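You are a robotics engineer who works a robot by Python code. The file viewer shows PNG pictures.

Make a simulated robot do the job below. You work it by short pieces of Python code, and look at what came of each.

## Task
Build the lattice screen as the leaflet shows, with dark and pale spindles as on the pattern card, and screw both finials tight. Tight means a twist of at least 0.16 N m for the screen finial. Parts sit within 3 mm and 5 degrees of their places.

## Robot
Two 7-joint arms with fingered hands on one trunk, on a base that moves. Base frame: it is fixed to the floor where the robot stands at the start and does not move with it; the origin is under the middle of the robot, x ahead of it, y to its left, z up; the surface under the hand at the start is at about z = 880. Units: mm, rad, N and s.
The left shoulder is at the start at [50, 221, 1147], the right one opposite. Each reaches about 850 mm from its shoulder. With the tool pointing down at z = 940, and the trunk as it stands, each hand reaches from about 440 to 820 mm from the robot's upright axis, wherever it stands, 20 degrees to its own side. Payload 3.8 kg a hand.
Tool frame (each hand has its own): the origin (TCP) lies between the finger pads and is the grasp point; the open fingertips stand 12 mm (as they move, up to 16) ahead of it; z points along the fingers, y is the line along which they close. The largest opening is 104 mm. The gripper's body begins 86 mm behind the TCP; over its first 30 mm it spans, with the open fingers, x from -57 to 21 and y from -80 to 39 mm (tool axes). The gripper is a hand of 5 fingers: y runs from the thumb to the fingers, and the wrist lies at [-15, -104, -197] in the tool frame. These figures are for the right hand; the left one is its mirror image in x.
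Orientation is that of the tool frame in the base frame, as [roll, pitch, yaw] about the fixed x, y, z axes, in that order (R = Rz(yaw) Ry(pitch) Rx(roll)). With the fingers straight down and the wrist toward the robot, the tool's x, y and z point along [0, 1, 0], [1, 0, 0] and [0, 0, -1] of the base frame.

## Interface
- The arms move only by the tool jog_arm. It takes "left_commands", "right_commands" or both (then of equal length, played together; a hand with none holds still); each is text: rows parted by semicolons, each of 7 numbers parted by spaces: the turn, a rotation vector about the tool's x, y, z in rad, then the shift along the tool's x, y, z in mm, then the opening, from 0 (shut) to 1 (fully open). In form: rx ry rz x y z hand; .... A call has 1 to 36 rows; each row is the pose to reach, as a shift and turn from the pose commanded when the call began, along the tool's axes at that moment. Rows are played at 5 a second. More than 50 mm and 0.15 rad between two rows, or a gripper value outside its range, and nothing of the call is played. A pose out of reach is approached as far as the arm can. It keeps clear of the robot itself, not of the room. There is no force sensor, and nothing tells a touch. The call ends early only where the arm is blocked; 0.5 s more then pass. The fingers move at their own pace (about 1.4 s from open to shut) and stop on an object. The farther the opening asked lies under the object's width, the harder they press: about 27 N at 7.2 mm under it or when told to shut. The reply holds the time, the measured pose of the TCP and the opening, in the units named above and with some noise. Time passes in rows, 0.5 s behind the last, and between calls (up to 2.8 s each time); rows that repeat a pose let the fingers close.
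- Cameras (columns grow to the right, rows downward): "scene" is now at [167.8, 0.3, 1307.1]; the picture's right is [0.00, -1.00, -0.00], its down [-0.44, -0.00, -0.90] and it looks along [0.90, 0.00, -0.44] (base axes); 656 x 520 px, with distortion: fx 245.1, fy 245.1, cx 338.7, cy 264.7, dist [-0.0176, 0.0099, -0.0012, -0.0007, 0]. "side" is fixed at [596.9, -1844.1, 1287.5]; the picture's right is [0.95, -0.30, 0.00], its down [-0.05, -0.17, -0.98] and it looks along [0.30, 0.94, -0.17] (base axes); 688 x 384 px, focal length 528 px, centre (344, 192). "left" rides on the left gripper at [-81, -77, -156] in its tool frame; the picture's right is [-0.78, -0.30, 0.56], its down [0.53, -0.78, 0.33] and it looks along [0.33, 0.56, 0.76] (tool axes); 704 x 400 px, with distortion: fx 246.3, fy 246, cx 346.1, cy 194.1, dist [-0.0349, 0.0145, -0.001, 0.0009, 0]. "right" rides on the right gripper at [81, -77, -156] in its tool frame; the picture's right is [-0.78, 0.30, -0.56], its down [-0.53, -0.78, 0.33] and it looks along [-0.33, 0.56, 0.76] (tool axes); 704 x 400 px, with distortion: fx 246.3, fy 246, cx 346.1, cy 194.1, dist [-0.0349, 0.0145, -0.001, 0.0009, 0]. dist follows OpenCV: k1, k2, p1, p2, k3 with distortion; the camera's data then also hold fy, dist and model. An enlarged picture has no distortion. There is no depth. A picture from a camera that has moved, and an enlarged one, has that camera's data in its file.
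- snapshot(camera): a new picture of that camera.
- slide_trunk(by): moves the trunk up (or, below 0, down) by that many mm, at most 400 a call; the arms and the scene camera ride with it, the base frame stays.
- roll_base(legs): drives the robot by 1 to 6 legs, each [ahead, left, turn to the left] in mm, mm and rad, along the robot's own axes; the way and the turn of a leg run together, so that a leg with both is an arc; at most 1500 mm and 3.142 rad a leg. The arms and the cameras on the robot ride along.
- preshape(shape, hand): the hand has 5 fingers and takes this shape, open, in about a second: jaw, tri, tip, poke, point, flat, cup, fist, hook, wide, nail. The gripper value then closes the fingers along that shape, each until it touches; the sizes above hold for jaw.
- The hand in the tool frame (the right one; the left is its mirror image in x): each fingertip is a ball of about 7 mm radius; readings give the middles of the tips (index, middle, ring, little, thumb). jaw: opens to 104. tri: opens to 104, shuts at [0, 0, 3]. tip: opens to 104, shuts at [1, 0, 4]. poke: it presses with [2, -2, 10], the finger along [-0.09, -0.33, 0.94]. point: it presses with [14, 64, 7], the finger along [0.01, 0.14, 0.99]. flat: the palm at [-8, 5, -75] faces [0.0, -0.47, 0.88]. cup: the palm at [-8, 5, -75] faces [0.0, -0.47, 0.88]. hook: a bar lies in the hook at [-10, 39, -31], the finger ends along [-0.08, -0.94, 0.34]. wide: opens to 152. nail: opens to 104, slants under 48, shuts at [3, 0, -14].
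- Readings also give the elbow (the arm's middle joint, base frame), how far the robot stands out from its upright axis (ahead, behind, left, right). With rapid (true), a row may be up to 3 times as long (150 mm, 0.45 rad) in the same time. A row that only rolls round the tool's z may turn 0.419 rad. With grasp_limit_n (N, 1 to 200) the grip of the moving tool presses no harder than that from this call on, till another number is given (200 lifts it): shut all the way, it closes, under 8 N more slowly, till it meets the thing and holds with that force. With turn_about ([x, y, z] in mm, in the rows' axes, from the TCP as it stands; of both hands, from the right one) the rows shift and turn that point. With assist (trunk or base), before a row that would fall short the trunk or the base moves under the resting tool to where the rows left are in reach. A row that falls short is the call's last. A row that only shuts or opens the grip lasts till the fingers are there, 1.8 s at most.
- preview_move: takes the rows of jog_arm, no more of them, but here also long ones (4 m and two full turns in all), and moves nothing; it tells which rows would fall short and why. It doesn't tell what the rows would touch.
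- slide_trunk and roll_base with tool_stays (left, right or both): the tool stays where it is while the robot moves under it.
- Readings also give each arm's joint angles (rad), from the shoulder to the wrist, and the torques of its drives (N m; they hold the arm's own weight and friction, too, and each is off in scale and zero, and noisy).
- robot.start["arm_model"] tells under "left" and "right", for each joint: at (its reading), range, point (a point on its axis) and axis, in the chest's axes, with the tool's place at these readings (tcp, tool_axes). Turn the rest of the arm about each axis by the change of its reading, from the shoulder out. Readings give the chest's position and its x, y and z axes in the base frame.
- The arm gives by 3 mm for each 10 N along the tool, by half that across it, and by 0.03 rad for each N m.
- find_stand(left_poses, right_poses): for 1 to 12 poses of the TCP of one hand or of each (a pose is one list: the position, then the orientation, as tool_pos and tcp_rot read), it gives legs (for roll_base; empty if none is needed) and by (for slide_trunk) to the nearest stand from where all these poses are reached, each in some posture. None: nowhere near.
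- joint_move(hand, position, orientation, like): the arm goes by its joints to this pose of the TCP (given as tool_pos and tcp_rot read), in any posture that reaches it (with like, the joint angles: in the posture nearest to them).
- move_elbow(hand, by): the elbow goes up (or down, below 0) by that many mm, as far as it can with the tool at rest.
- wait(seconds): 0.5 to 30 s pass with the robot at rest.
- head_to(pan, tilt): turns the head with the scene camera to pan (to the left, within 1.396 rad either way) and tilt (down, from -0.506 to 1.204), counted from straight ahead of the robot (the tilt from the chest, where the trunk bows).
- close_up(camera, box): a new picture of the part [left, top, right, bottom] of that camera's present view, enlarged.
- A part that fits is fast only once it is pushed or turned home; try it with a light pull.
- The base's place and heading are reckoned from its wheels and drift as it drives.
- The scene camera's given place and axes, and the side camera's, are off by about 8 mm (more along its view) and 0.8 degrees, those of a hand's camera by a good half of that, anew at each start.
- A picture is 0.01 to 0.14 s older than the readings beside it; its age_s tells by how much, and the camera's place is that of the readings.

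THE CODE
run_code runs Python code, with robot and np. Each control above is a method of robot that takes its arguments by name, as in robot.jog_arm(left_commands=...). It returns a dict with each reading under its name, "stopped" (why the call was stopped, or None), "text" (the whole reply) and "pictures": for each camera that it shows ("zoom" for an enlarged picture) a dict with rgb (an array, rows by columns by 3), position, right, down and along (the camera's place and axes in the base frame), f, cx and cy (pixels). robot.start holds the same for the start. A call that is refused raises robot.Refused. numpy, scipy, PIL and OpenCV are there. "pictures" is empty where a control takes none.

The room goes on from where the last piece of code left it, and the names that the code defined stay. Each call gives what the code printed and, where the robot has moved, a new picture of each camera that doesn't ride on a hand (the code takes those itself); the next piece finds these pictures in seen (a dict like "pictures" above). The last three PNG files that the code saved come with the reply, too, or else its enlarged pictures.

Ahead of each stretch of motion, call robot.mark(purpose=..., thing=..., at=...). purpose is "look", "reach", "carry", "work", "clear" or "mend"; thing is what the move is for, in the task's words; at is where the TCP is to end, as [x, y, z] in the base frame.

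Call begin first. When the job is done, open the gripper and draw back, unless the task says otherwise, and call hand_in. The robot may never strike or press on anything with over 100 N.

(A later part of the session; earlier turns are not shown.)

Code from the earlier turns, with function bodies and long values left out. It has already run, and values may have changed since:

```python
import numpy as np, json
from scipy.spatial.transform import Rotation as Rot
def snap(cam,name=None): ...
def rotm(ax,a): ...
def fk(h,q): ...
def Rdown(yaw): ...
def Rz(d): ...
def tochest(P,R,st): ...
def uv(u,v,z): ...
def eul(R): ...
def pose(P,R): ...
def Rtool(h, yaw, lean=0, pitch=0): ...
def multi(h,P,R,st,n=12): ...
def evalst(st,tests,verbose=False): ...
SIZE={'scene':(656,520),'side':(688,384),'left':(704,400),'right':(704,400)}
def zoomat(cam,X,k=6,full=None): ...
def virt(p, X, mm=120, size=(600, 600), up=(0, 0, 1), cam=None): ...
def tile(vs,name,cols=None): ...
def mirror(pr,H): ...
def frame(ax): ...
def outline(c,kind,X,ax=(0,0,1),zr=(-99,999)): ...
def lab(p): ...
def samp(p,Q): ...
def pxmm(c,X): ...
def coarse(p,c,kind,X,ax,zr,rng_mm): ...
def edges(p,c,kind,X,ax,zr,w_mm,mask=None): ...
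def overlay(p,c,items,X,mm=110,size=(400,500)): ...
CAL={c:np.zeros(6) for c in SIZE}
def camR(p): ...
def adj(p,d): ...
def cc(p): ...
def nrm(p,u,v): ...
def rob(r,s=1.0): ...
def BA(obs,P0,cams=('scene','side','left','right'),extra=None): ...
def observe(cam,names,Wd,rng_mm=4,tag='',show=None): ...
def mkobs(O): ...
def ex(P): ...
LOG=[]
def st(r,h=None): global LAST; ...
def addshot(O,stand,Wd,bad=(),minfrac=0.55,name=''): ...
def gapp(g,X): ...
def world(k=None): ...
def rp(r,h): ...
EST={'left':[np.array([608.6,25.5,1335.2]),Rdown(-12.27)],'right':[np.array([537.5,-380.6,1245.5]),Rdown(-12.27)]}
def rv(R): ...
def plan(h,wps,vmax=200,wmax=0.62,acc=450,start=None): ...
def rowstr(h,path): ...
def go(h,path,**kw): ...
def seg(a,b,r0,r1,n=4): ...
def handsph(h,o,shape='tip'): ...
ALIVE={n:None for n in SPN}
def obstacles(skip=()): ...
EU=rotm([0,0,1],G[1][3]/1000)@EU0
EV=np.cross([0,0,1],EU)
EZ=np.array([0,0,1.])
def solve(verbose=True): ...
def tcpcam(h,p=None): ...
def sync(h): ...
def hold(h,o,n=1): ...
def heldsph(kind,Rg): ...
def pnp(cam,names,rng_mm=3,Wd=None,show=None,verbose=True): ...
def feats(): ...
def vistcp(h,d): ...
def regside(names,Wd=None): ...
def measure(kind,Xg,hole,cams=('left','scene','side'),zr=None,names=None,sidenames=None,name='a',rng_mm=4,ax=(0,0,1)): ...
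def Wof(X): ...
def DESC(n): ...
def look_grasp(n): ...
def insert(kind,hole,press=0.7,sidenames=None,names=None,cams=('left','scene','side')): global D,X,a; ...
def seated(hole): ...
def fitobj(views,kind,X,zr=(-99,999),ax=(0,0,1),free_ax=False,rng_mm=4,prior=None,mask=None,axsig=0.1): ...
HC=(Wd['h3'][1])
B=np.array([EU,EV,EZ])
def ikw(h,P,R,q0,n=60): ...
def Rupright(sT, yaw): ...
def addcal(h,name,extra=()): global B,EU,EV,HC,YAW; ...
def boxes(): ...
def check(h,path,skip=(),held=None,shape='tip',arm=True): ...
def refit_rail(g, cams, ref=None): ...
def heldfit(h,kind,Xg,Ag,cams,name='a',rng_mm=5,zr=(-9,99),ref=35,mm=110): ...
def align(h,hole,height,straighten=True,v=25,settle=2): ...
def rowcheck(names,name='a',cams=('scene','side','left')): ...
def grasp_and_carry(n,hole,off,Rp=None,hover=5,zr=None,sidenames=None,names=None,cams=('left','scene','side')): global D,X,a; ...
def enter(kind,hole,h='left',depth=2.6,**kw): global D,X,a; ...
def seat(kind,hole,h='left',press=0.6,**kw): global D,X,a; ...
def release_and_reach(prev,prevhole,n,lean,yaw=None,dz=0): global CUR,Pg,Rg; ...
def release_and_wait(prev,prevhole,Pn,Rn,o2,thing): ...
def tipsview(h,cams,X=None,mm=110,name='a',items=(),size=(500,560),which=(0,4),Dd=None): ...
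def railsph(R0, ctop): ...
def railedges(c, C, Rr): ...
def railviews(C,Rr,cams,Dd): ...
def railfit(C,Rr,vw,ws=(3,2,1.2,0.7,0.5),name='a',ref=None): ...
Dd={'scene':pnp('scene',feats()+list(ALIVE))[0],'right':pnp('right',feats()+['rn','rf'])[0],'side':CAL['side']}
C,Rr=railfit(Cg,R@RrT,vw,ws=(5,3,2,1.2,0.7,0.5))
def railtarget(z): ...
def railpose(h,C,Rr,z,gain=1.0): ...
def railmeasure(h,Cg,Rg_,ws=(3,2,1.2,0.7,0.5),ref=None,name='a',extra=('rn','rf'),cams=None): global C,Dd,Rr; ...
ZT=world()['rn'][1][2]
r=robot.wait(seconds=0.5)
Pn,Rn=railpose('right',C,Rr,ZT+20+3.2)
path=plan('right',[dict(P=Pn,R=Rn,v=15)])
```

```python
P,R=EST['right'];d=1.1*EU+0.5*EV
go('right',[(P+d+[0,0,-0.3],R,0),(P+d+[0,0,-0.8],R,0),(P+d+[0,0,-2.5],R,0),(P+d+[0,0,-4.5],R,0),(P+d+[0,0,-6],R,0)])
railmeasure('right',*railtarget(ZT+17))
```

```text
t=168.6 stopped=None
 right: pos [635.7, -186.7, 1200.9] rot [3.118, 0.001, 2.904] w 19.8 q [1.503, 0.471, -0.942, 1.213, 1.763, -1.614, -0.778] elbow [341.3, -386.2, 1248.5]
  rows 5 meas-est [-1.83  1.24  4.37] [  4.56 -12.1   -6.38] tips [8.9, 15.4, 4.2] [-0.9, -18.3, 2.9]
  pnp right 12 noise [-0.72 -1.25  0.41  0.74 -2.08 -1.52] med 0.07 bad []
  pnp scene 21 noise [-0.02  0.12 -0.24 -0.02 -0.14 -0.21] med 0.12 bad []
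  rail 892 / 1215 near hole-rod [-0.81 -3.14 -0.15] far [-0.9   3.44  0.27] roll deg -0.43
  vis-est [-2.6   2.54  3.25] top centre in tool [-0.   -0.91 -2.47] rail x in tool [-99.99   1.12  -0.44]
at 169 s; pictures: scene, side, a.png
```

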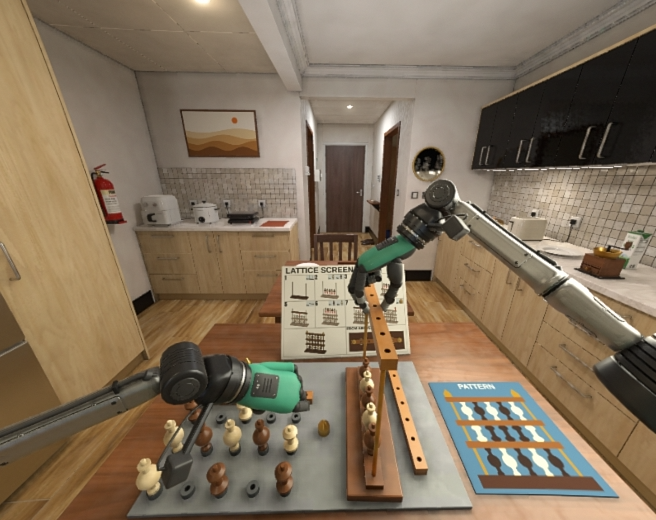

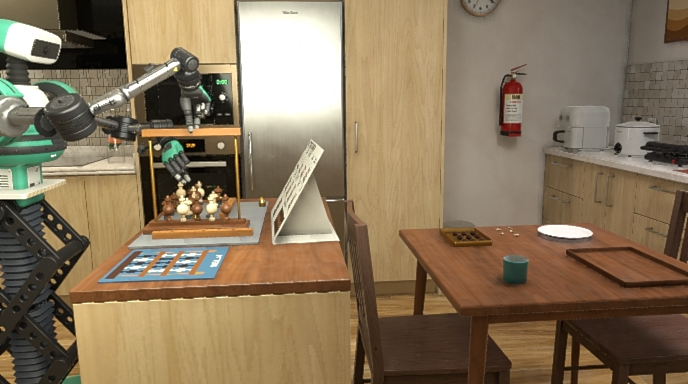

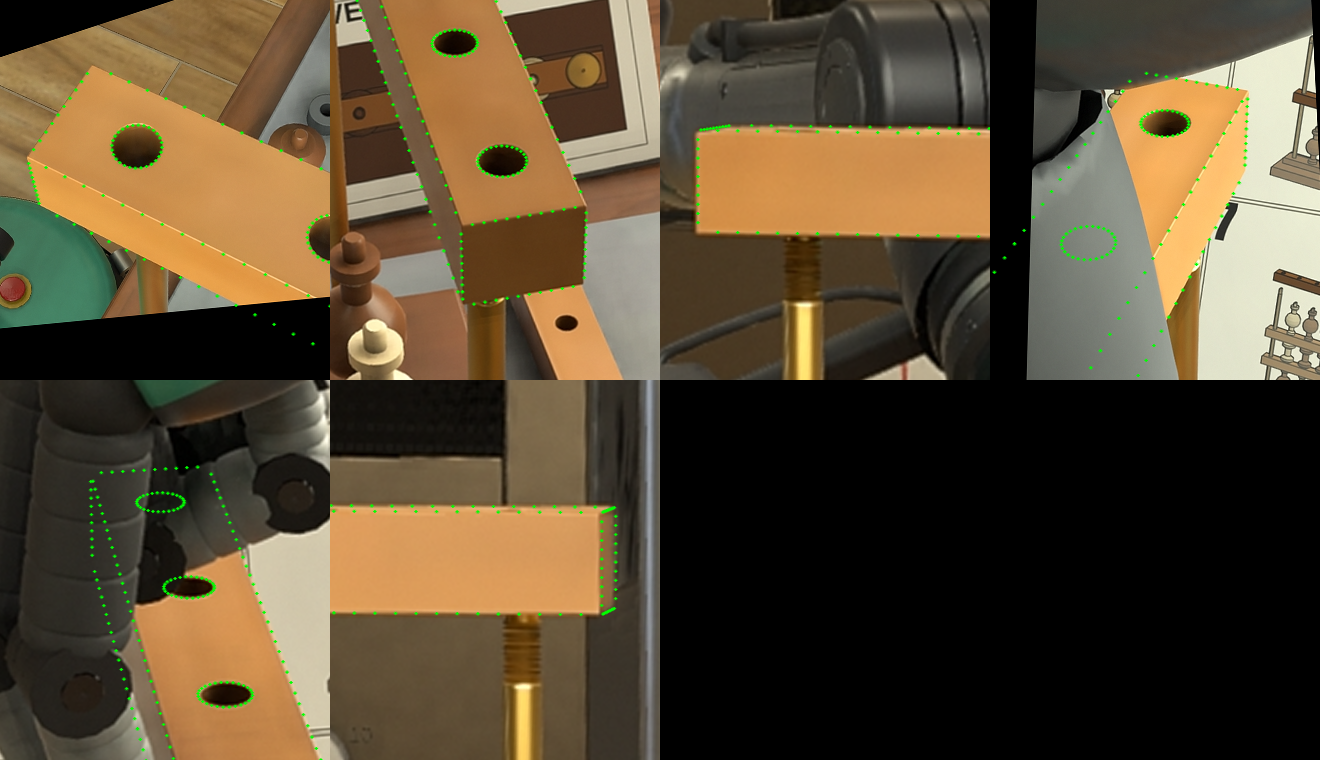

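```python
robot.mark(purpose='mend',thing='first rail',at=[float(x) for x in EST['right'][0]])
P,R=EST['right'];Pv,Rv=vistcp('right',Dd['right'])
Q=rotm(EZ,-0.0225)@rotm(EV,-0.016)
Pn=P+[0,0,2.7+4.2]+0.5*EU
path=[(P+[0,0,4],R,0),(Pn,Rot.from_rotvec(rv(Q)*0.5).as_matrix()@R,0),(Pn,Q@R,0),(Pn,Q@R,0)]
go('right',path)
Ct,Rt=railtarget(ZT+24);railmeasure('right',Ct,rotm(EV,-0.02)@Rt)
```

```text
t=169.5 stopped=None
 right: pos [635.7, -186.3, 1206.7] rot [3.123, 0.011, 2.882] w 19.8 q [1.511, 0.476, -0.941, 1.225, 1.751, -1.607, -0.754] elbow [343.4, -384.1, 1253.2]
  rows 4 meas-est [-2.32  1.77  3.27] [ 1.27 -5.21 -5.83] tips [8.9, 15.4, 4.2] [-0.9, -18.3, 2.9]
  pnp right 12 noise [-0.88 -1.02  0.4   2.92 -4.81 -1.3 ] med 0.06 bad []
  pnp scene 21 noise [-0.17  0.26  0.03 -0.07 -0.06 -0.22] med 0.12 bad []
  rail 726 / 1245 near hole-rod [ 0.3  -1.59  4.76] far [0.27 1.87 5.48] roll deg -1.11
  vis-est [-1.92  2.67  1.67] top centre in tool [-0.03 -0.98 -2.21] rail x in tool [-99.98   1.67   0.53]
at 170 s; pictures: scene, side, a.png
```

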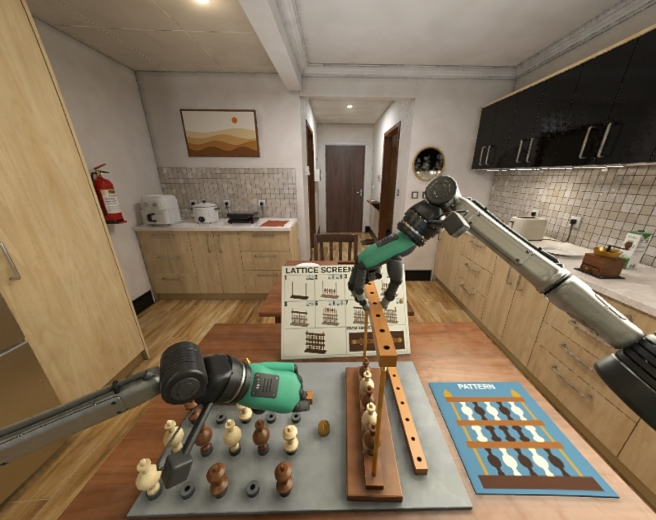

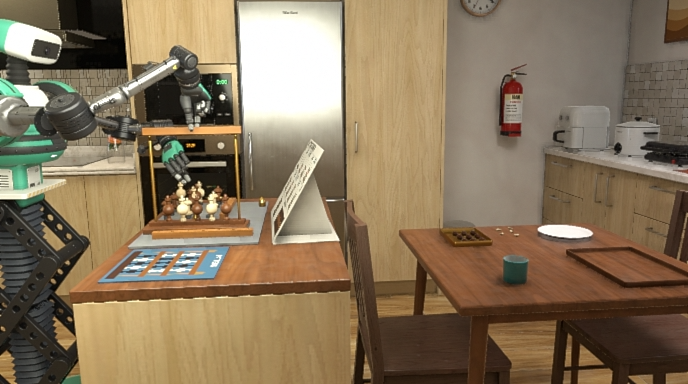

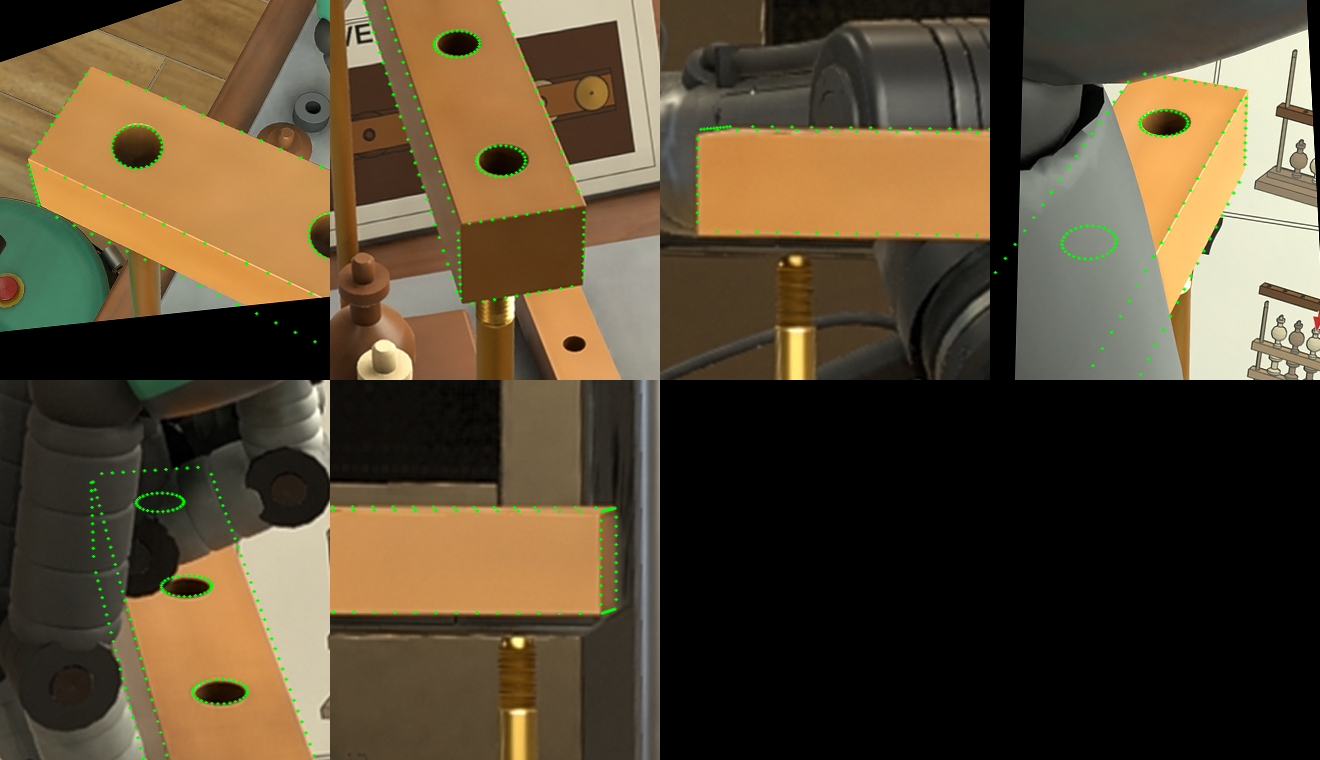

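```python
r=robot.wait(seconds=0.6);st(r,'right');print(r['right_fingertips'])
railmeasure('right',C,Rr)
print([(c,snap(c)['age_s']) for c in SIZE])
```

```text
t=170.1 stopped=None
 right: pos [636.0, -186.3, 1206.6] rot [3.121, 0.011, 2.882] w 19.8 q [1.51, 0.476, -0.941, 1.225, 1.751, -1.607, -0.754] elbow [343.4, -384.1, 1253.2]
[[8.9, 15.4, 4.2], [-9.2, 16.2, 2.9], [-25.2, -3.5, -65.9], [-36.5, -5.9, -70.1], [-0.9, -18.3, 2.9]]
  pnp right 12 noise [-0.94 -1.42  0.38  0.24 -2.5   2.39] med 0.05 bad []
  pnp scene 20 noise [-0.19  0.2  -0.11 -0.14 -0.   -0.3 ] med 0.11 bad []
  rail 916 / 1230 near hole-rod [ 0.75 -0.28  4.09] far [0.74 1.33 5.82] roll deg 0.16
  vis-est [-1.53  2.51  1.7 ] top centre in tool [-0.   -0.99 -2.02] rail x in tool [-99.99   1.47   0.19]
[('scene', 0.135), ('side', 0.115), ('left', 0.131), ('right', 0.103)]
at 170 s; pictures: scene, side, a.png
```

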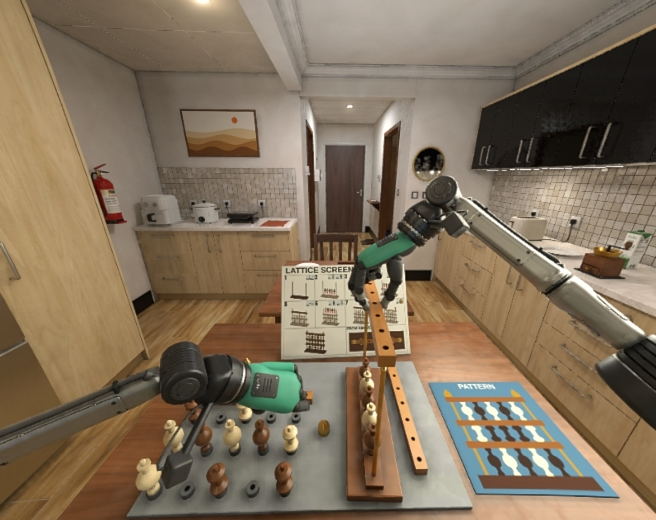

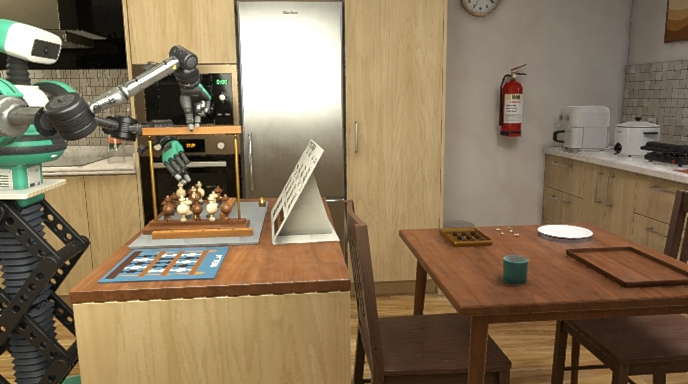

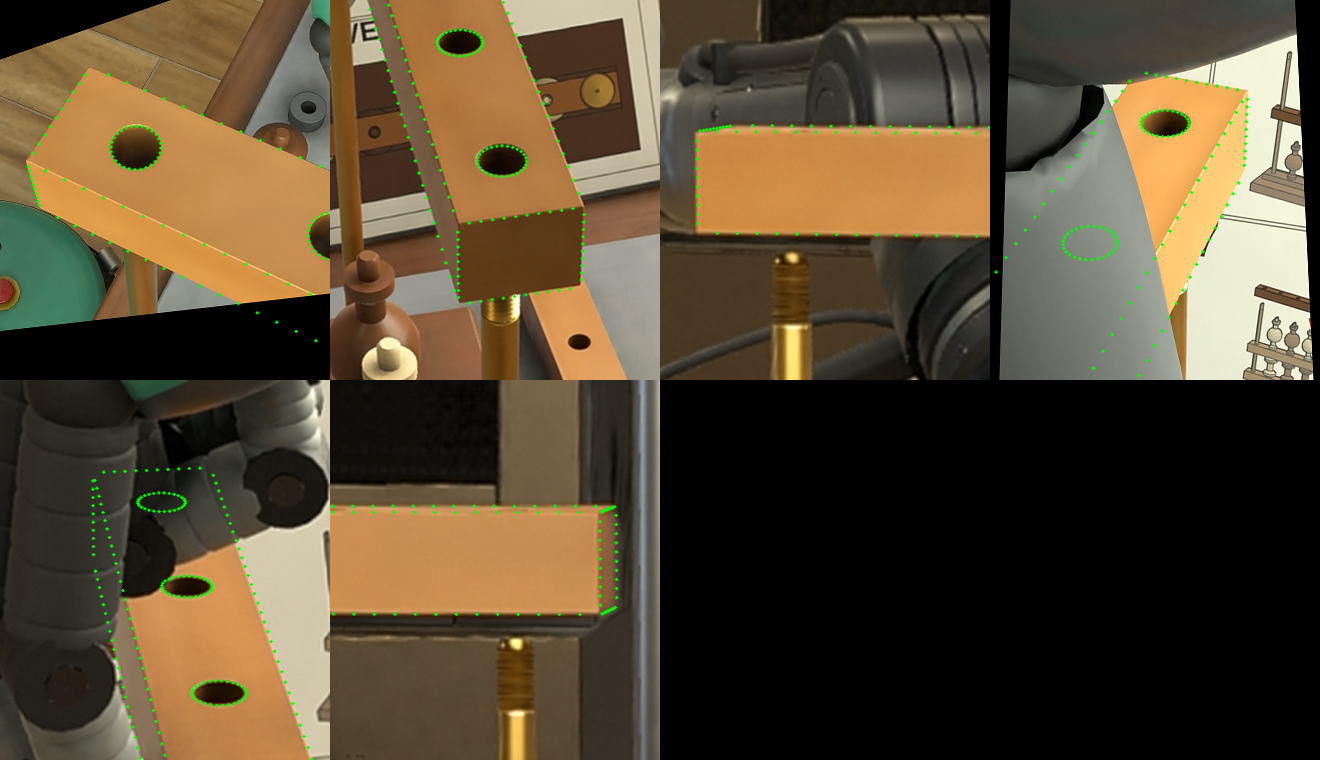

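```python
robot.mark(purpose='carry',thing='first rail',at=[float(x) for x in EST['right'][0]-[0,0,195]])
P,R=EST['right'];d=-0.6*EU-0.35*EV
go('right',[(P+d+[0,0,-z],R,0) for z in (1.2,3,5,7,9,9,9)])
railmeasure('right',*railtarget(ZT+17))
```

```text
t=171.6 stopped=None
 right: pos [637.8, -186.4, 1197.6] rot [3.121, 0.011, 2.882] w 18.2 q [1.489, 0.487, -0.941, 1.241, 1.745, -1.595, -0.759] elbow [341.2, -387.9, 1244.7]
  rows 7 meas-est [0.45 1.86 3.17] [ 3.2  -5.71 -5.81] tips [8.9, 15.4, 4.2] [-0.9, -18.3, 2.9]
  pnp right 12 noise [-0.73 -0.42  0.53 -1.01 -0.96 -1.23] med 0.06 bad []
  pnp scene 20 noise [-0.18  0.2  -0.17 -0.11  0.   -0.3 ] med 0.11 bad []
  rail 969 / 1174 near hole-rod [ 0.68  0.28 -5.86] far [ 0.67 -0.84 -3.57] roll deg 1.65
  vis-est [-1.03  1.69  1.3 ] top centre in tool [ 0.21 -1.3  -1.75] rail x in tool [-100.      0.35   -0.05]
at 172 s; pictures: scene, side, a.png
```

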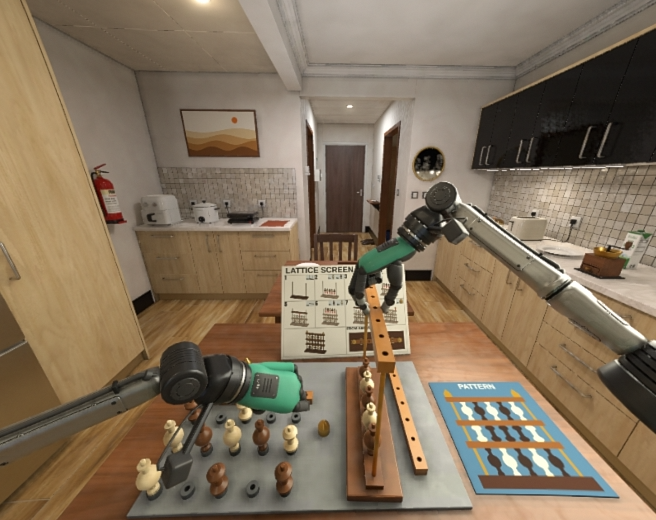

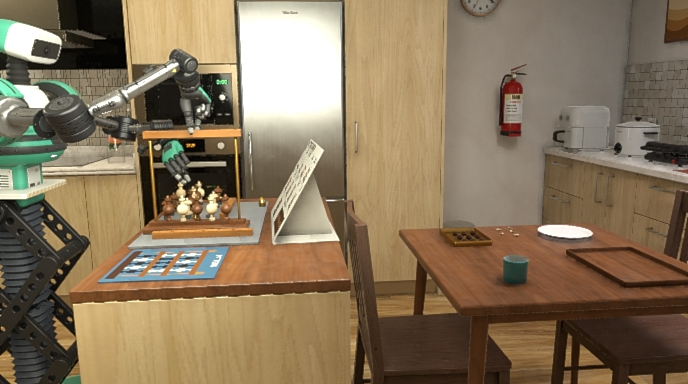

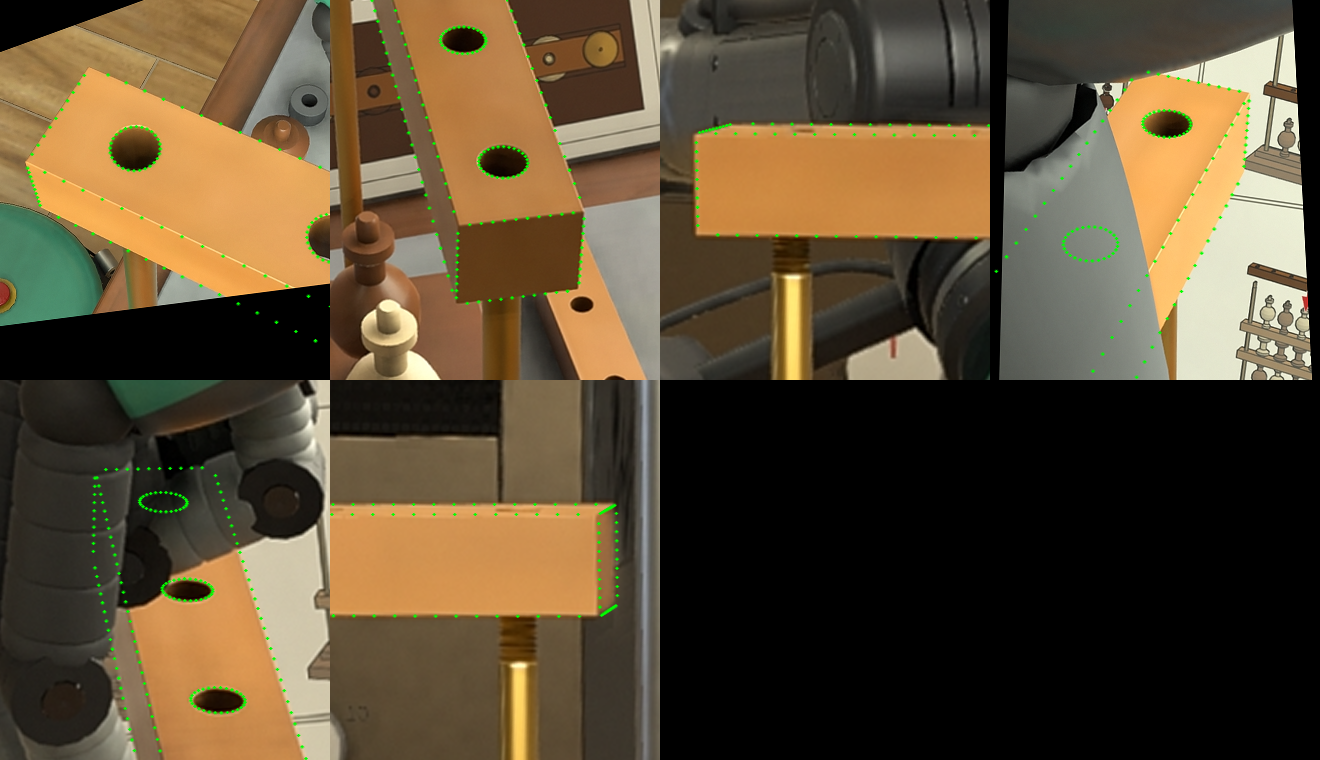

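```python
P,R=EST['right'];Q=rotm(EV,0.007)@rotm(EU,-0.015)
path=plan('right',[dict(P=P+[0,0,-25]-0.6*EU+0.2*EV,R=Q@R,v=40,r=10),dict(P=P+[0,0,-90]-0.9*EU+0.6*EV,v=70)])
go('right',path+[path[-1]]*2)
railmeasure('right',*railtarget(ZT+15.3-90),ref=HC[2]+70,extra=())
```

```text
t=174.4 stopped=None
 right: pos [635.4, -185.9, 1105.9] rot [3.14, 0.001, 2.882] w 17.6 q [1.319, 0.534, -0.988, 1.328, 1.686, -1.47, -0.812] elbow [329.4, -401.5, 1204.4]
  rows 11 meas-est [-1.22  1.55  1.47] [ 0.13 -1.75 -5.94] tips [8.9, 15.4, 4.2] [-0.9, -18.3, 2.9]
  pnp right 13 noise [-1.33 -0.87  1.24 -0.26 -2.76  0.25] med 0.07 bad []
  pnp scene 21 noise [-0.11  0.33 -0.37  0.28  0.   -0.18] med 0.11 bad []
  rail 819 / 1108 near hole-rod [-0.99  0.83 96.5 ] far [-0.99 -0.43 96.06] roll deg 1.17
  vis-est [-1.49  1.92 -0.51] top centre in tool [ 0.26 -1.39 -1.93] rail x in tool [-100.      0.36    0.15]
at 174 s; pictures: scene, side, a.png
```

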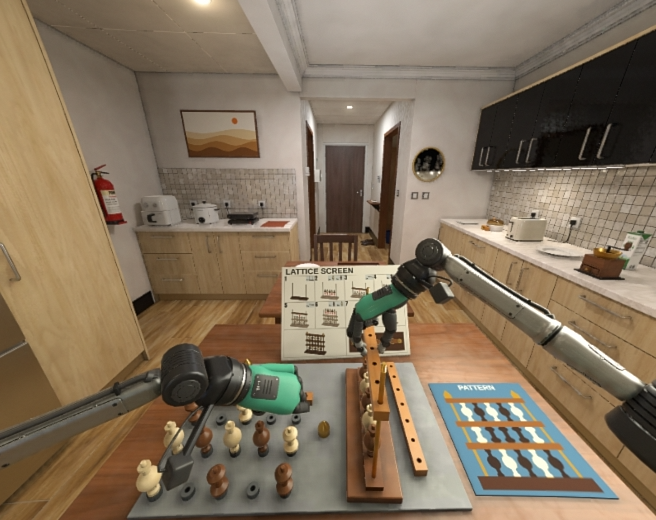

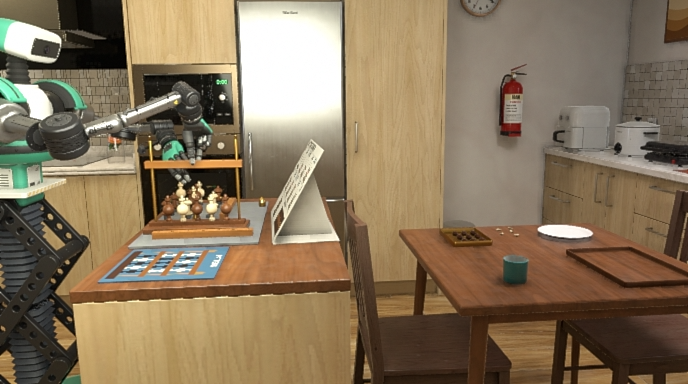

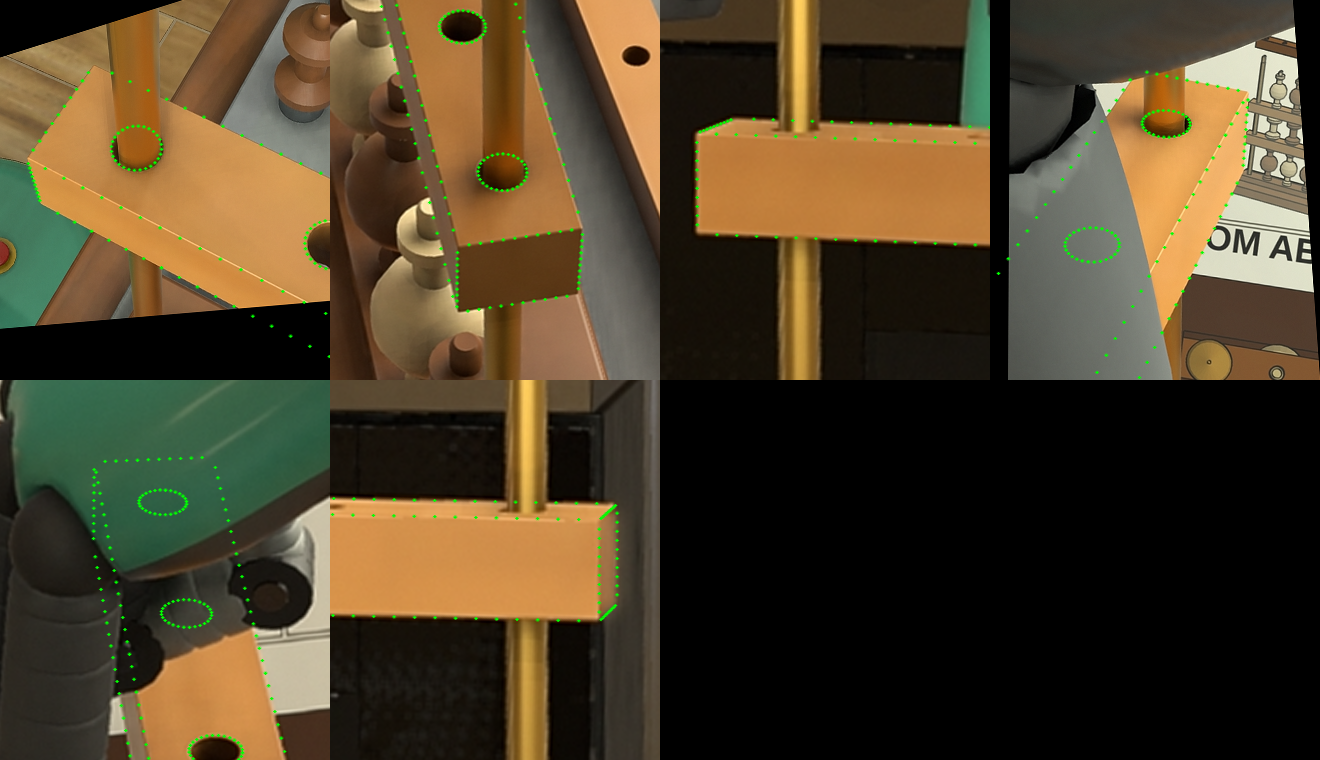

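```python
P,R=EST['right'];Q=rotm(EU,-0.012)
path=plan('right',[dict(P=P+[0,0,-83.5]+0.7*EU+0.1*EV,R=Q@R,v=70)])
go('right',path+[path[-1]]*2)
railmeasure('right',*railtarget(HC[2]+70+20+12.8),ref=HC[2]+70,extra=())
```

```text
t=176.4 stopped=stopped in row 8 (right hand): the arm was blocked; the commanded pose is now the measured one
 right: pos [640.3, -185.5, 1061.6] rot [3.109, 0.085, 2.895] w 14.1 q [1.23, 0.574, -1.005, 1.388, 1.648, -1.335, -0.892] elbow [316.2, -407.1, 1180.8]
  rows 9 meas-est [ 2.97  2.03 40.67] [ 21.   -93.72   8.9 ] tips [6.5, 7.0, 1.7] [3.3, -11.8, 1.6]
clock: 176.4
left_tool_pos: [607.7, -8.2, 1019.9]
left_tcp_rot: [-3.139, -0.58, -0.25]
left_grip_width: 41.8
left_shape: tip
left_fingertips: [[-0.4, 28.0, 3.3], [9.4, -3.9, -46.4], [25.3, -7.0, -55.6], [36.0, -7.8, -62.3], [-0.3, -30.8, 2.6]]
left_joint angles: [1.037, 1.035, -1.143, 2.093, 1.278, -0.805, -0.813]
left_joint torques: [11.87, 2.42, 7.88, 2.71, -0.01, 0.96, 0.06]
left_elbow: [397.2, 412.0, 1181.5]
right_tool_pos: [640.3, -185.5, 1061.6]
right_tcp_rot: [3.109, 0.085, 2.895]
right_grip_width: 14.1
right_shape: tri
right_fingertips: [[6.5, 7.0, 1.7], [-9.0, 7.9, -0.1], [-25.2, -3.5
  pnp right 11 noise [ 0.45 -0.38  0.09  1.95 -0.7  -3.12] med 0.08 bad []
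  pnp scene 21 noise [ 0.08  0.4   1.38 -0.99  0.38  0.11] med 0.13 bad []
  rail 216 / 610 near hole-rod [ 1.    1.07 10.01] far [ 0.93 -2.73 14.89] roll deg 0.3
  vis-est [-0.29  0.59 -1.57] top centre in tool [ 6.56 -5.11 37.44] rail x in tool [-99.76  -2.42   6.54]
at 176 s; pictures: scene, side, a.png
```

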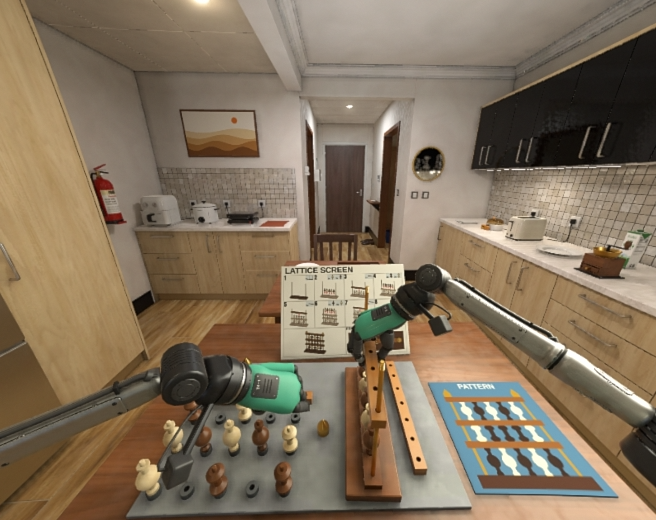

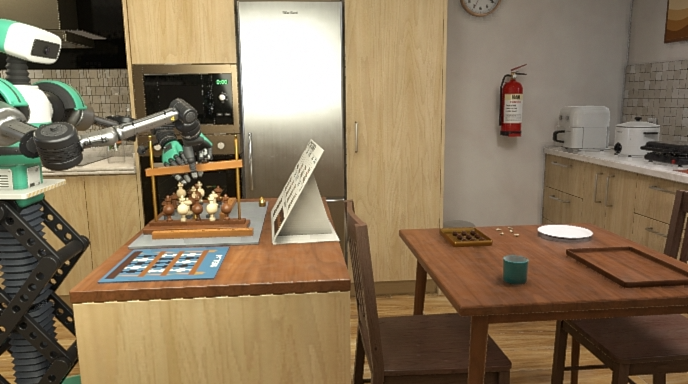

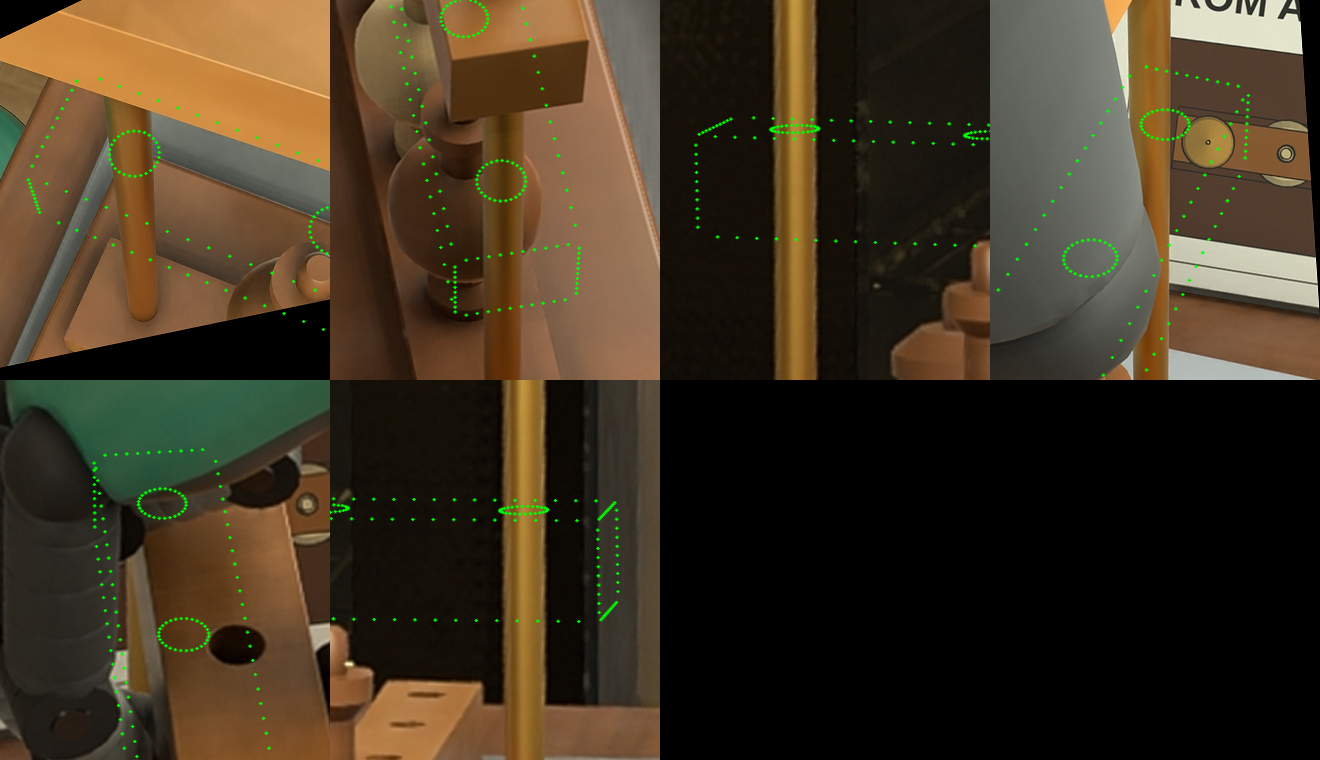

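```python
print(LAST['text'])
Xc=HC+[0,0,160];z=zoomat('side',Xc,k=5);v=virt(z,Xc,230,(1400,880),cam=cc(z));tile([v],'a')
snap('right','b');snap('left','c')
```

```text
clock: 176.4
left_tool_pos: [607.7, -8.2, 1019.9]
left_tcp_rot: [-3.139, -0.58, -0.25]
left_grip_width: 41.8
left_shape: tip
left_fingertips: [[-0.4, 28.0, 3.3], [9.4, -3.9, -46.4], [25.3, -7.0, -55.6], [36.0, -7.8, -62.3], [-0.3, -30.8, 2.6]]
left_joint angles: [1.037, 1.035, -1.143, 2.093, 1.278, -0.805, -0.813]
left_joint torques: [11.87, 2.42, 7.88, 2.71, -0.01, 0.96, 0.06]
left_elbow: [397.2, 412.0, 1181.5]
right_tool_pos: [640.3, -185.5, 1061.6]
right_tcp_rot: [3.109, 0.085, 2.895]
right_grip_width: 14.1
right_shape: tri
right_fingertips: [[6.5, 7.0, 1.7], [-9.0, 7.9, -0.1], [-25.2, -3.5, -65.9], [-36.5, -5.9, -70.1], [3.3, -11.8, 1.6]]
right_joint angles: [1.23, 0.574, -1.005, 1.388, 1.648, -1.335, -0.892]
right_joint torques: [19.08, -1.01, 7.61, 3.06, 0.29, 0.84, -0.1]
right_elbow: [316.2, -407.1, 1180.8]
right joints allow a turn about the tool's z of: [4.014, -1.222]
trunk travel left (down, up): [-335.0, 121.0]
robot x, y, heading: [128.7, 4.6, -0.214]
stands out: [594.0, 379.0, 530.0, 440.0]
chest position: [110.2, 3.5, 1263.0]
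chest axes: [[0.9763, -0.2127, -0.0396], [0.2129, 0.9771, 0.0011], [0.0384, -0.0095, 0.9992]]
head pan, tilt: [0.003, 0.316]
stopped in row 8 (right hand): the arm was blocked; the commanded pose is now the measured one
at 176 s; pictures: a.png, b.png, c.png
```

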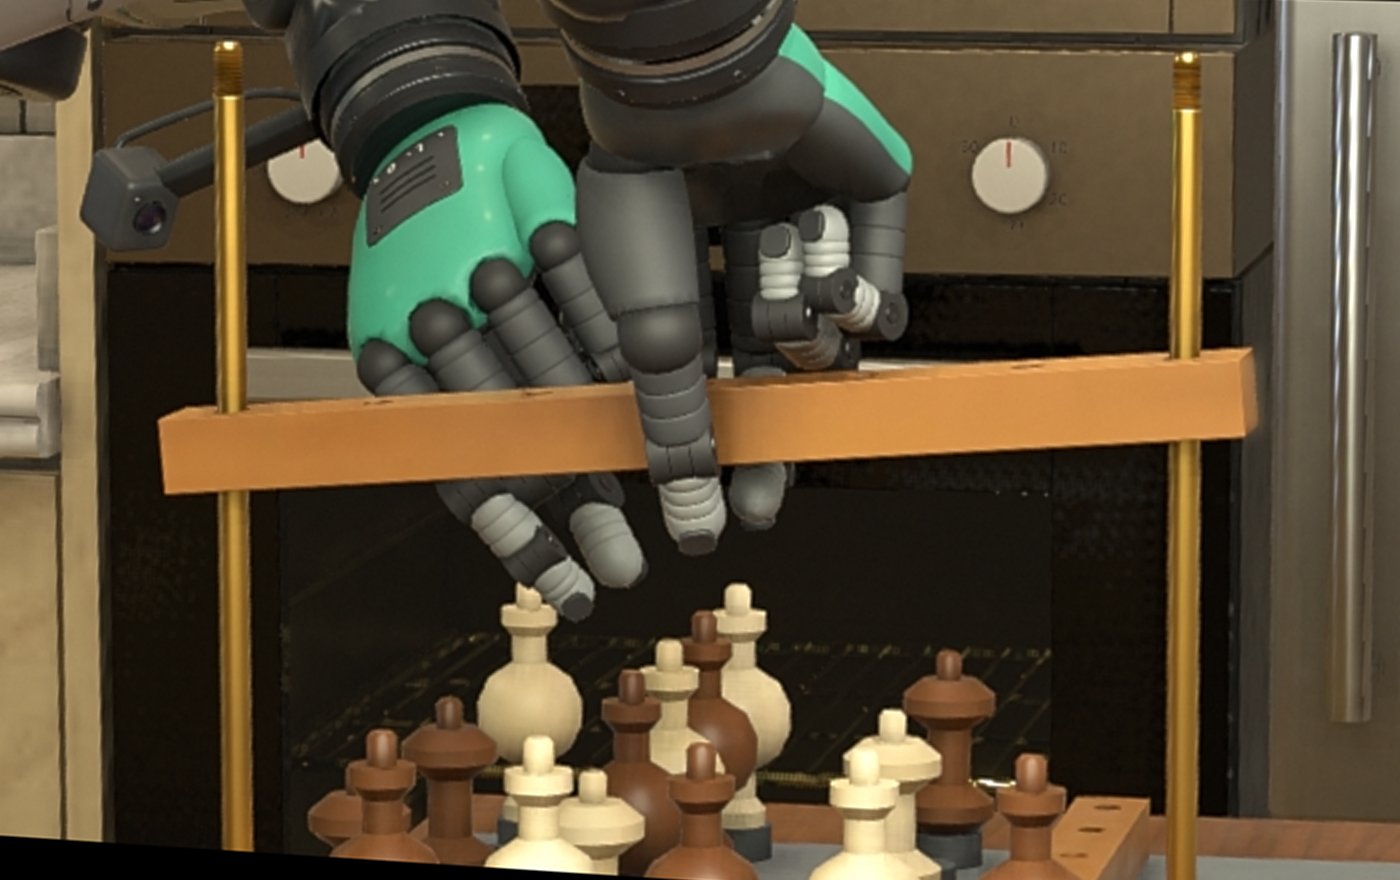

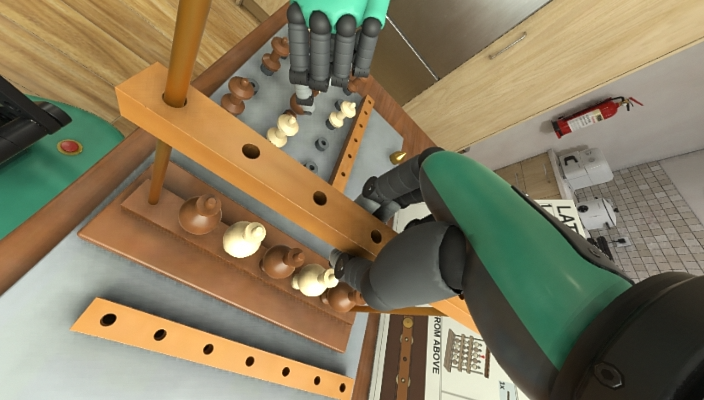

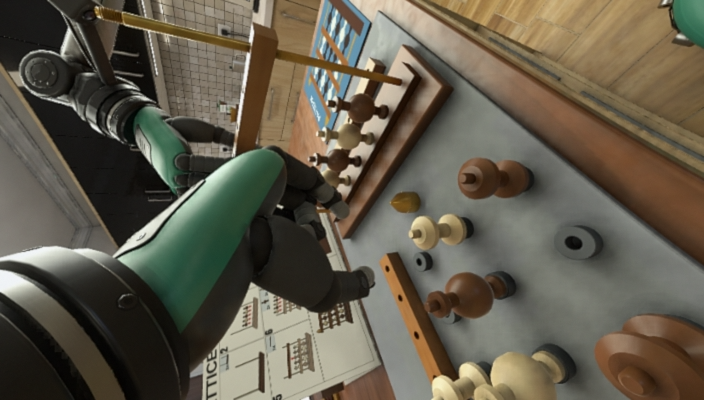

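```python
r=robot.wait(seconds=0.5);st(r,'right');print(r['right_fingertips'],r['right_joint torques'])
for L_ in LOG[-9:]: print(L_['clock'],L_['right_tool_pos'],L_['right_joint torques'])
Ct,Rt=railtarget(HC[2]+70+20+84)
railmeasure('right',Ct,rotm(EV,-0.068)@Rt,ws=(6,4,2,1.2,0.7,0.5),ref=HC[2]+70,extra=(),cams=['right','scene','side','left'])
Wd=world()
for n in('rn','rf'):
    for c in('scene','side'):
        z=zoomat(c,Wd[n][1]-[0,0,8]);cz=adj(z,Dd[c]);X1,_,inf=fitobj([(z,cz)],'rod',Wd[n][1],zr=(-25,9),rng_mm=4,prior=lambda x:np.array([(x[:3]-Wd[n][1])@((Wd[n][1]-cz['position'])/np.linalg.norm(Wd[n][1]-cz['position']))*5]))
        print(n,c,B@(X1-Wd[n][1]),inf['inl'],inf['n'])
rowcheck(['C4','C2','A4','C5','A2'],cams=('left','side','right'),name='b')
```

```text
t=176.9 stopped=None
 right: pos [640.3, -185.2, 1061.6] rot [3.11, 0.08, 2.895] w 14.4 q [1.23, 0.572, -1.005, 1.382, 1.649, -1.339, -0.892] elbow [315.0, -405.0, 1183.4]
[[6.2, 7.3, 1.8], [-9.0, 7.9, -0.1], [-25.2, -3.5, -65.9], [-36.5, -5.9, -70.1], [3.3, -11.8, 1.6]] [18.29, -1.82, 7.88, 2.79, 0.23, 1.2, -0.03]
166.2 [639.5, -187.2, 1204.3] [21.9, -0.18, 9.4, 3.55, 0.55, 0.64, -0.22]
167.3 [634.7, -186.9, 1205.0] [21.79, -0.93, 9.43, 2.72, 0.6, 0.48, -0.27]
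168.6 [635.7, -186.7, 1200.9] [18.38, 0.39, 6.85, 3.38, 0.3, 0.36, -0.19]
169.5 [635.7, -186.3, 1206.7] [21.42, 0.0, 9.26, 3.22, 0.47, 0.73, -0.19]
170.1 [636.0, -186.3, 1206.6] [21.84, -0.24, 9.6, 3.06, 0.5, 0.63, -0.18]
171.6 [637.8, -186.4, 1197.6] [21.63, 0.17, 9.06, 3.13, 0.5, 0.61, -0.2]
174.4 [635.4, -185.9, 1105.9] [21.61, 0.44, 9.63, 4.76, 0.83, 0.18, -0.12]
176.4 [640.3, -185.5, 1061.6] [19.08, -1.01, 7.61, 3.06, 0.29, 0.84, -0.1]
176.9 [640.3, -185.2, 1061.6] [18.29, -1.82, 7.88, 2.79, 0.23, 1.2, -0.03]
  pnp right 11 noise [-1.31 -0.65  0.69  0.15 -2.54 -0.72] med 0.06 bad []
  pnp scene 21 noise [ 0.31  0.16 -0.26 -0.03 -0.03  0.08] med 0.1 bad []
  pnp left 4 noise [-0.24 -0.5   0.38 -0.98 -0.71  0.7 ] med 0.08 bad []
  rail 1076 / 1375 near hole-rod [ 1.65  1.46 74.12] far [ 0.8   0.27 94.88] roll deg 0.69
  vis-est [-0.42  0.69 -1.19] top centre in tool [  1.52  -1.33 -33.87] rail x in tool [-100.     -0.82   -0.37]
rn scene [ 0.17  0.82 -0.01] 102 107
rn side [ 0.7   0.18 -0.52] 54 98
rf scene [0.18 0.62 0.23] 86 110
rf side [0.23 0.05 0.28] 53 99
  pnp left 9 noise [-0.47 -0.6   0.37 -1.19 -0.24  0.86] med 0.13 bad []
  pnp right 11 noise [-1.31 -0.65  0.69  0.16 -2.54 -0.72] med 0.06 bad []
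C4 138 259 foot [0.3  0.15 0.84] top u,v [ 0.36 -0.12]
C2 182 327 foot [0.15 0.57 0.33] top u,v [-0.02  0.46]
A4 270 416 foot [0.14 0.33 0.06] top u,v [0.13 0.46]
C5 258 427 foot [-0.01  0.79 -0.02] top u,v [-0.27  1.17]
A2 285 440 foot [ 0.86  0.52 -0.11] top u,v [0.6  1.24]
at 177 s; pictures: scene, side, a.png, b.png
```

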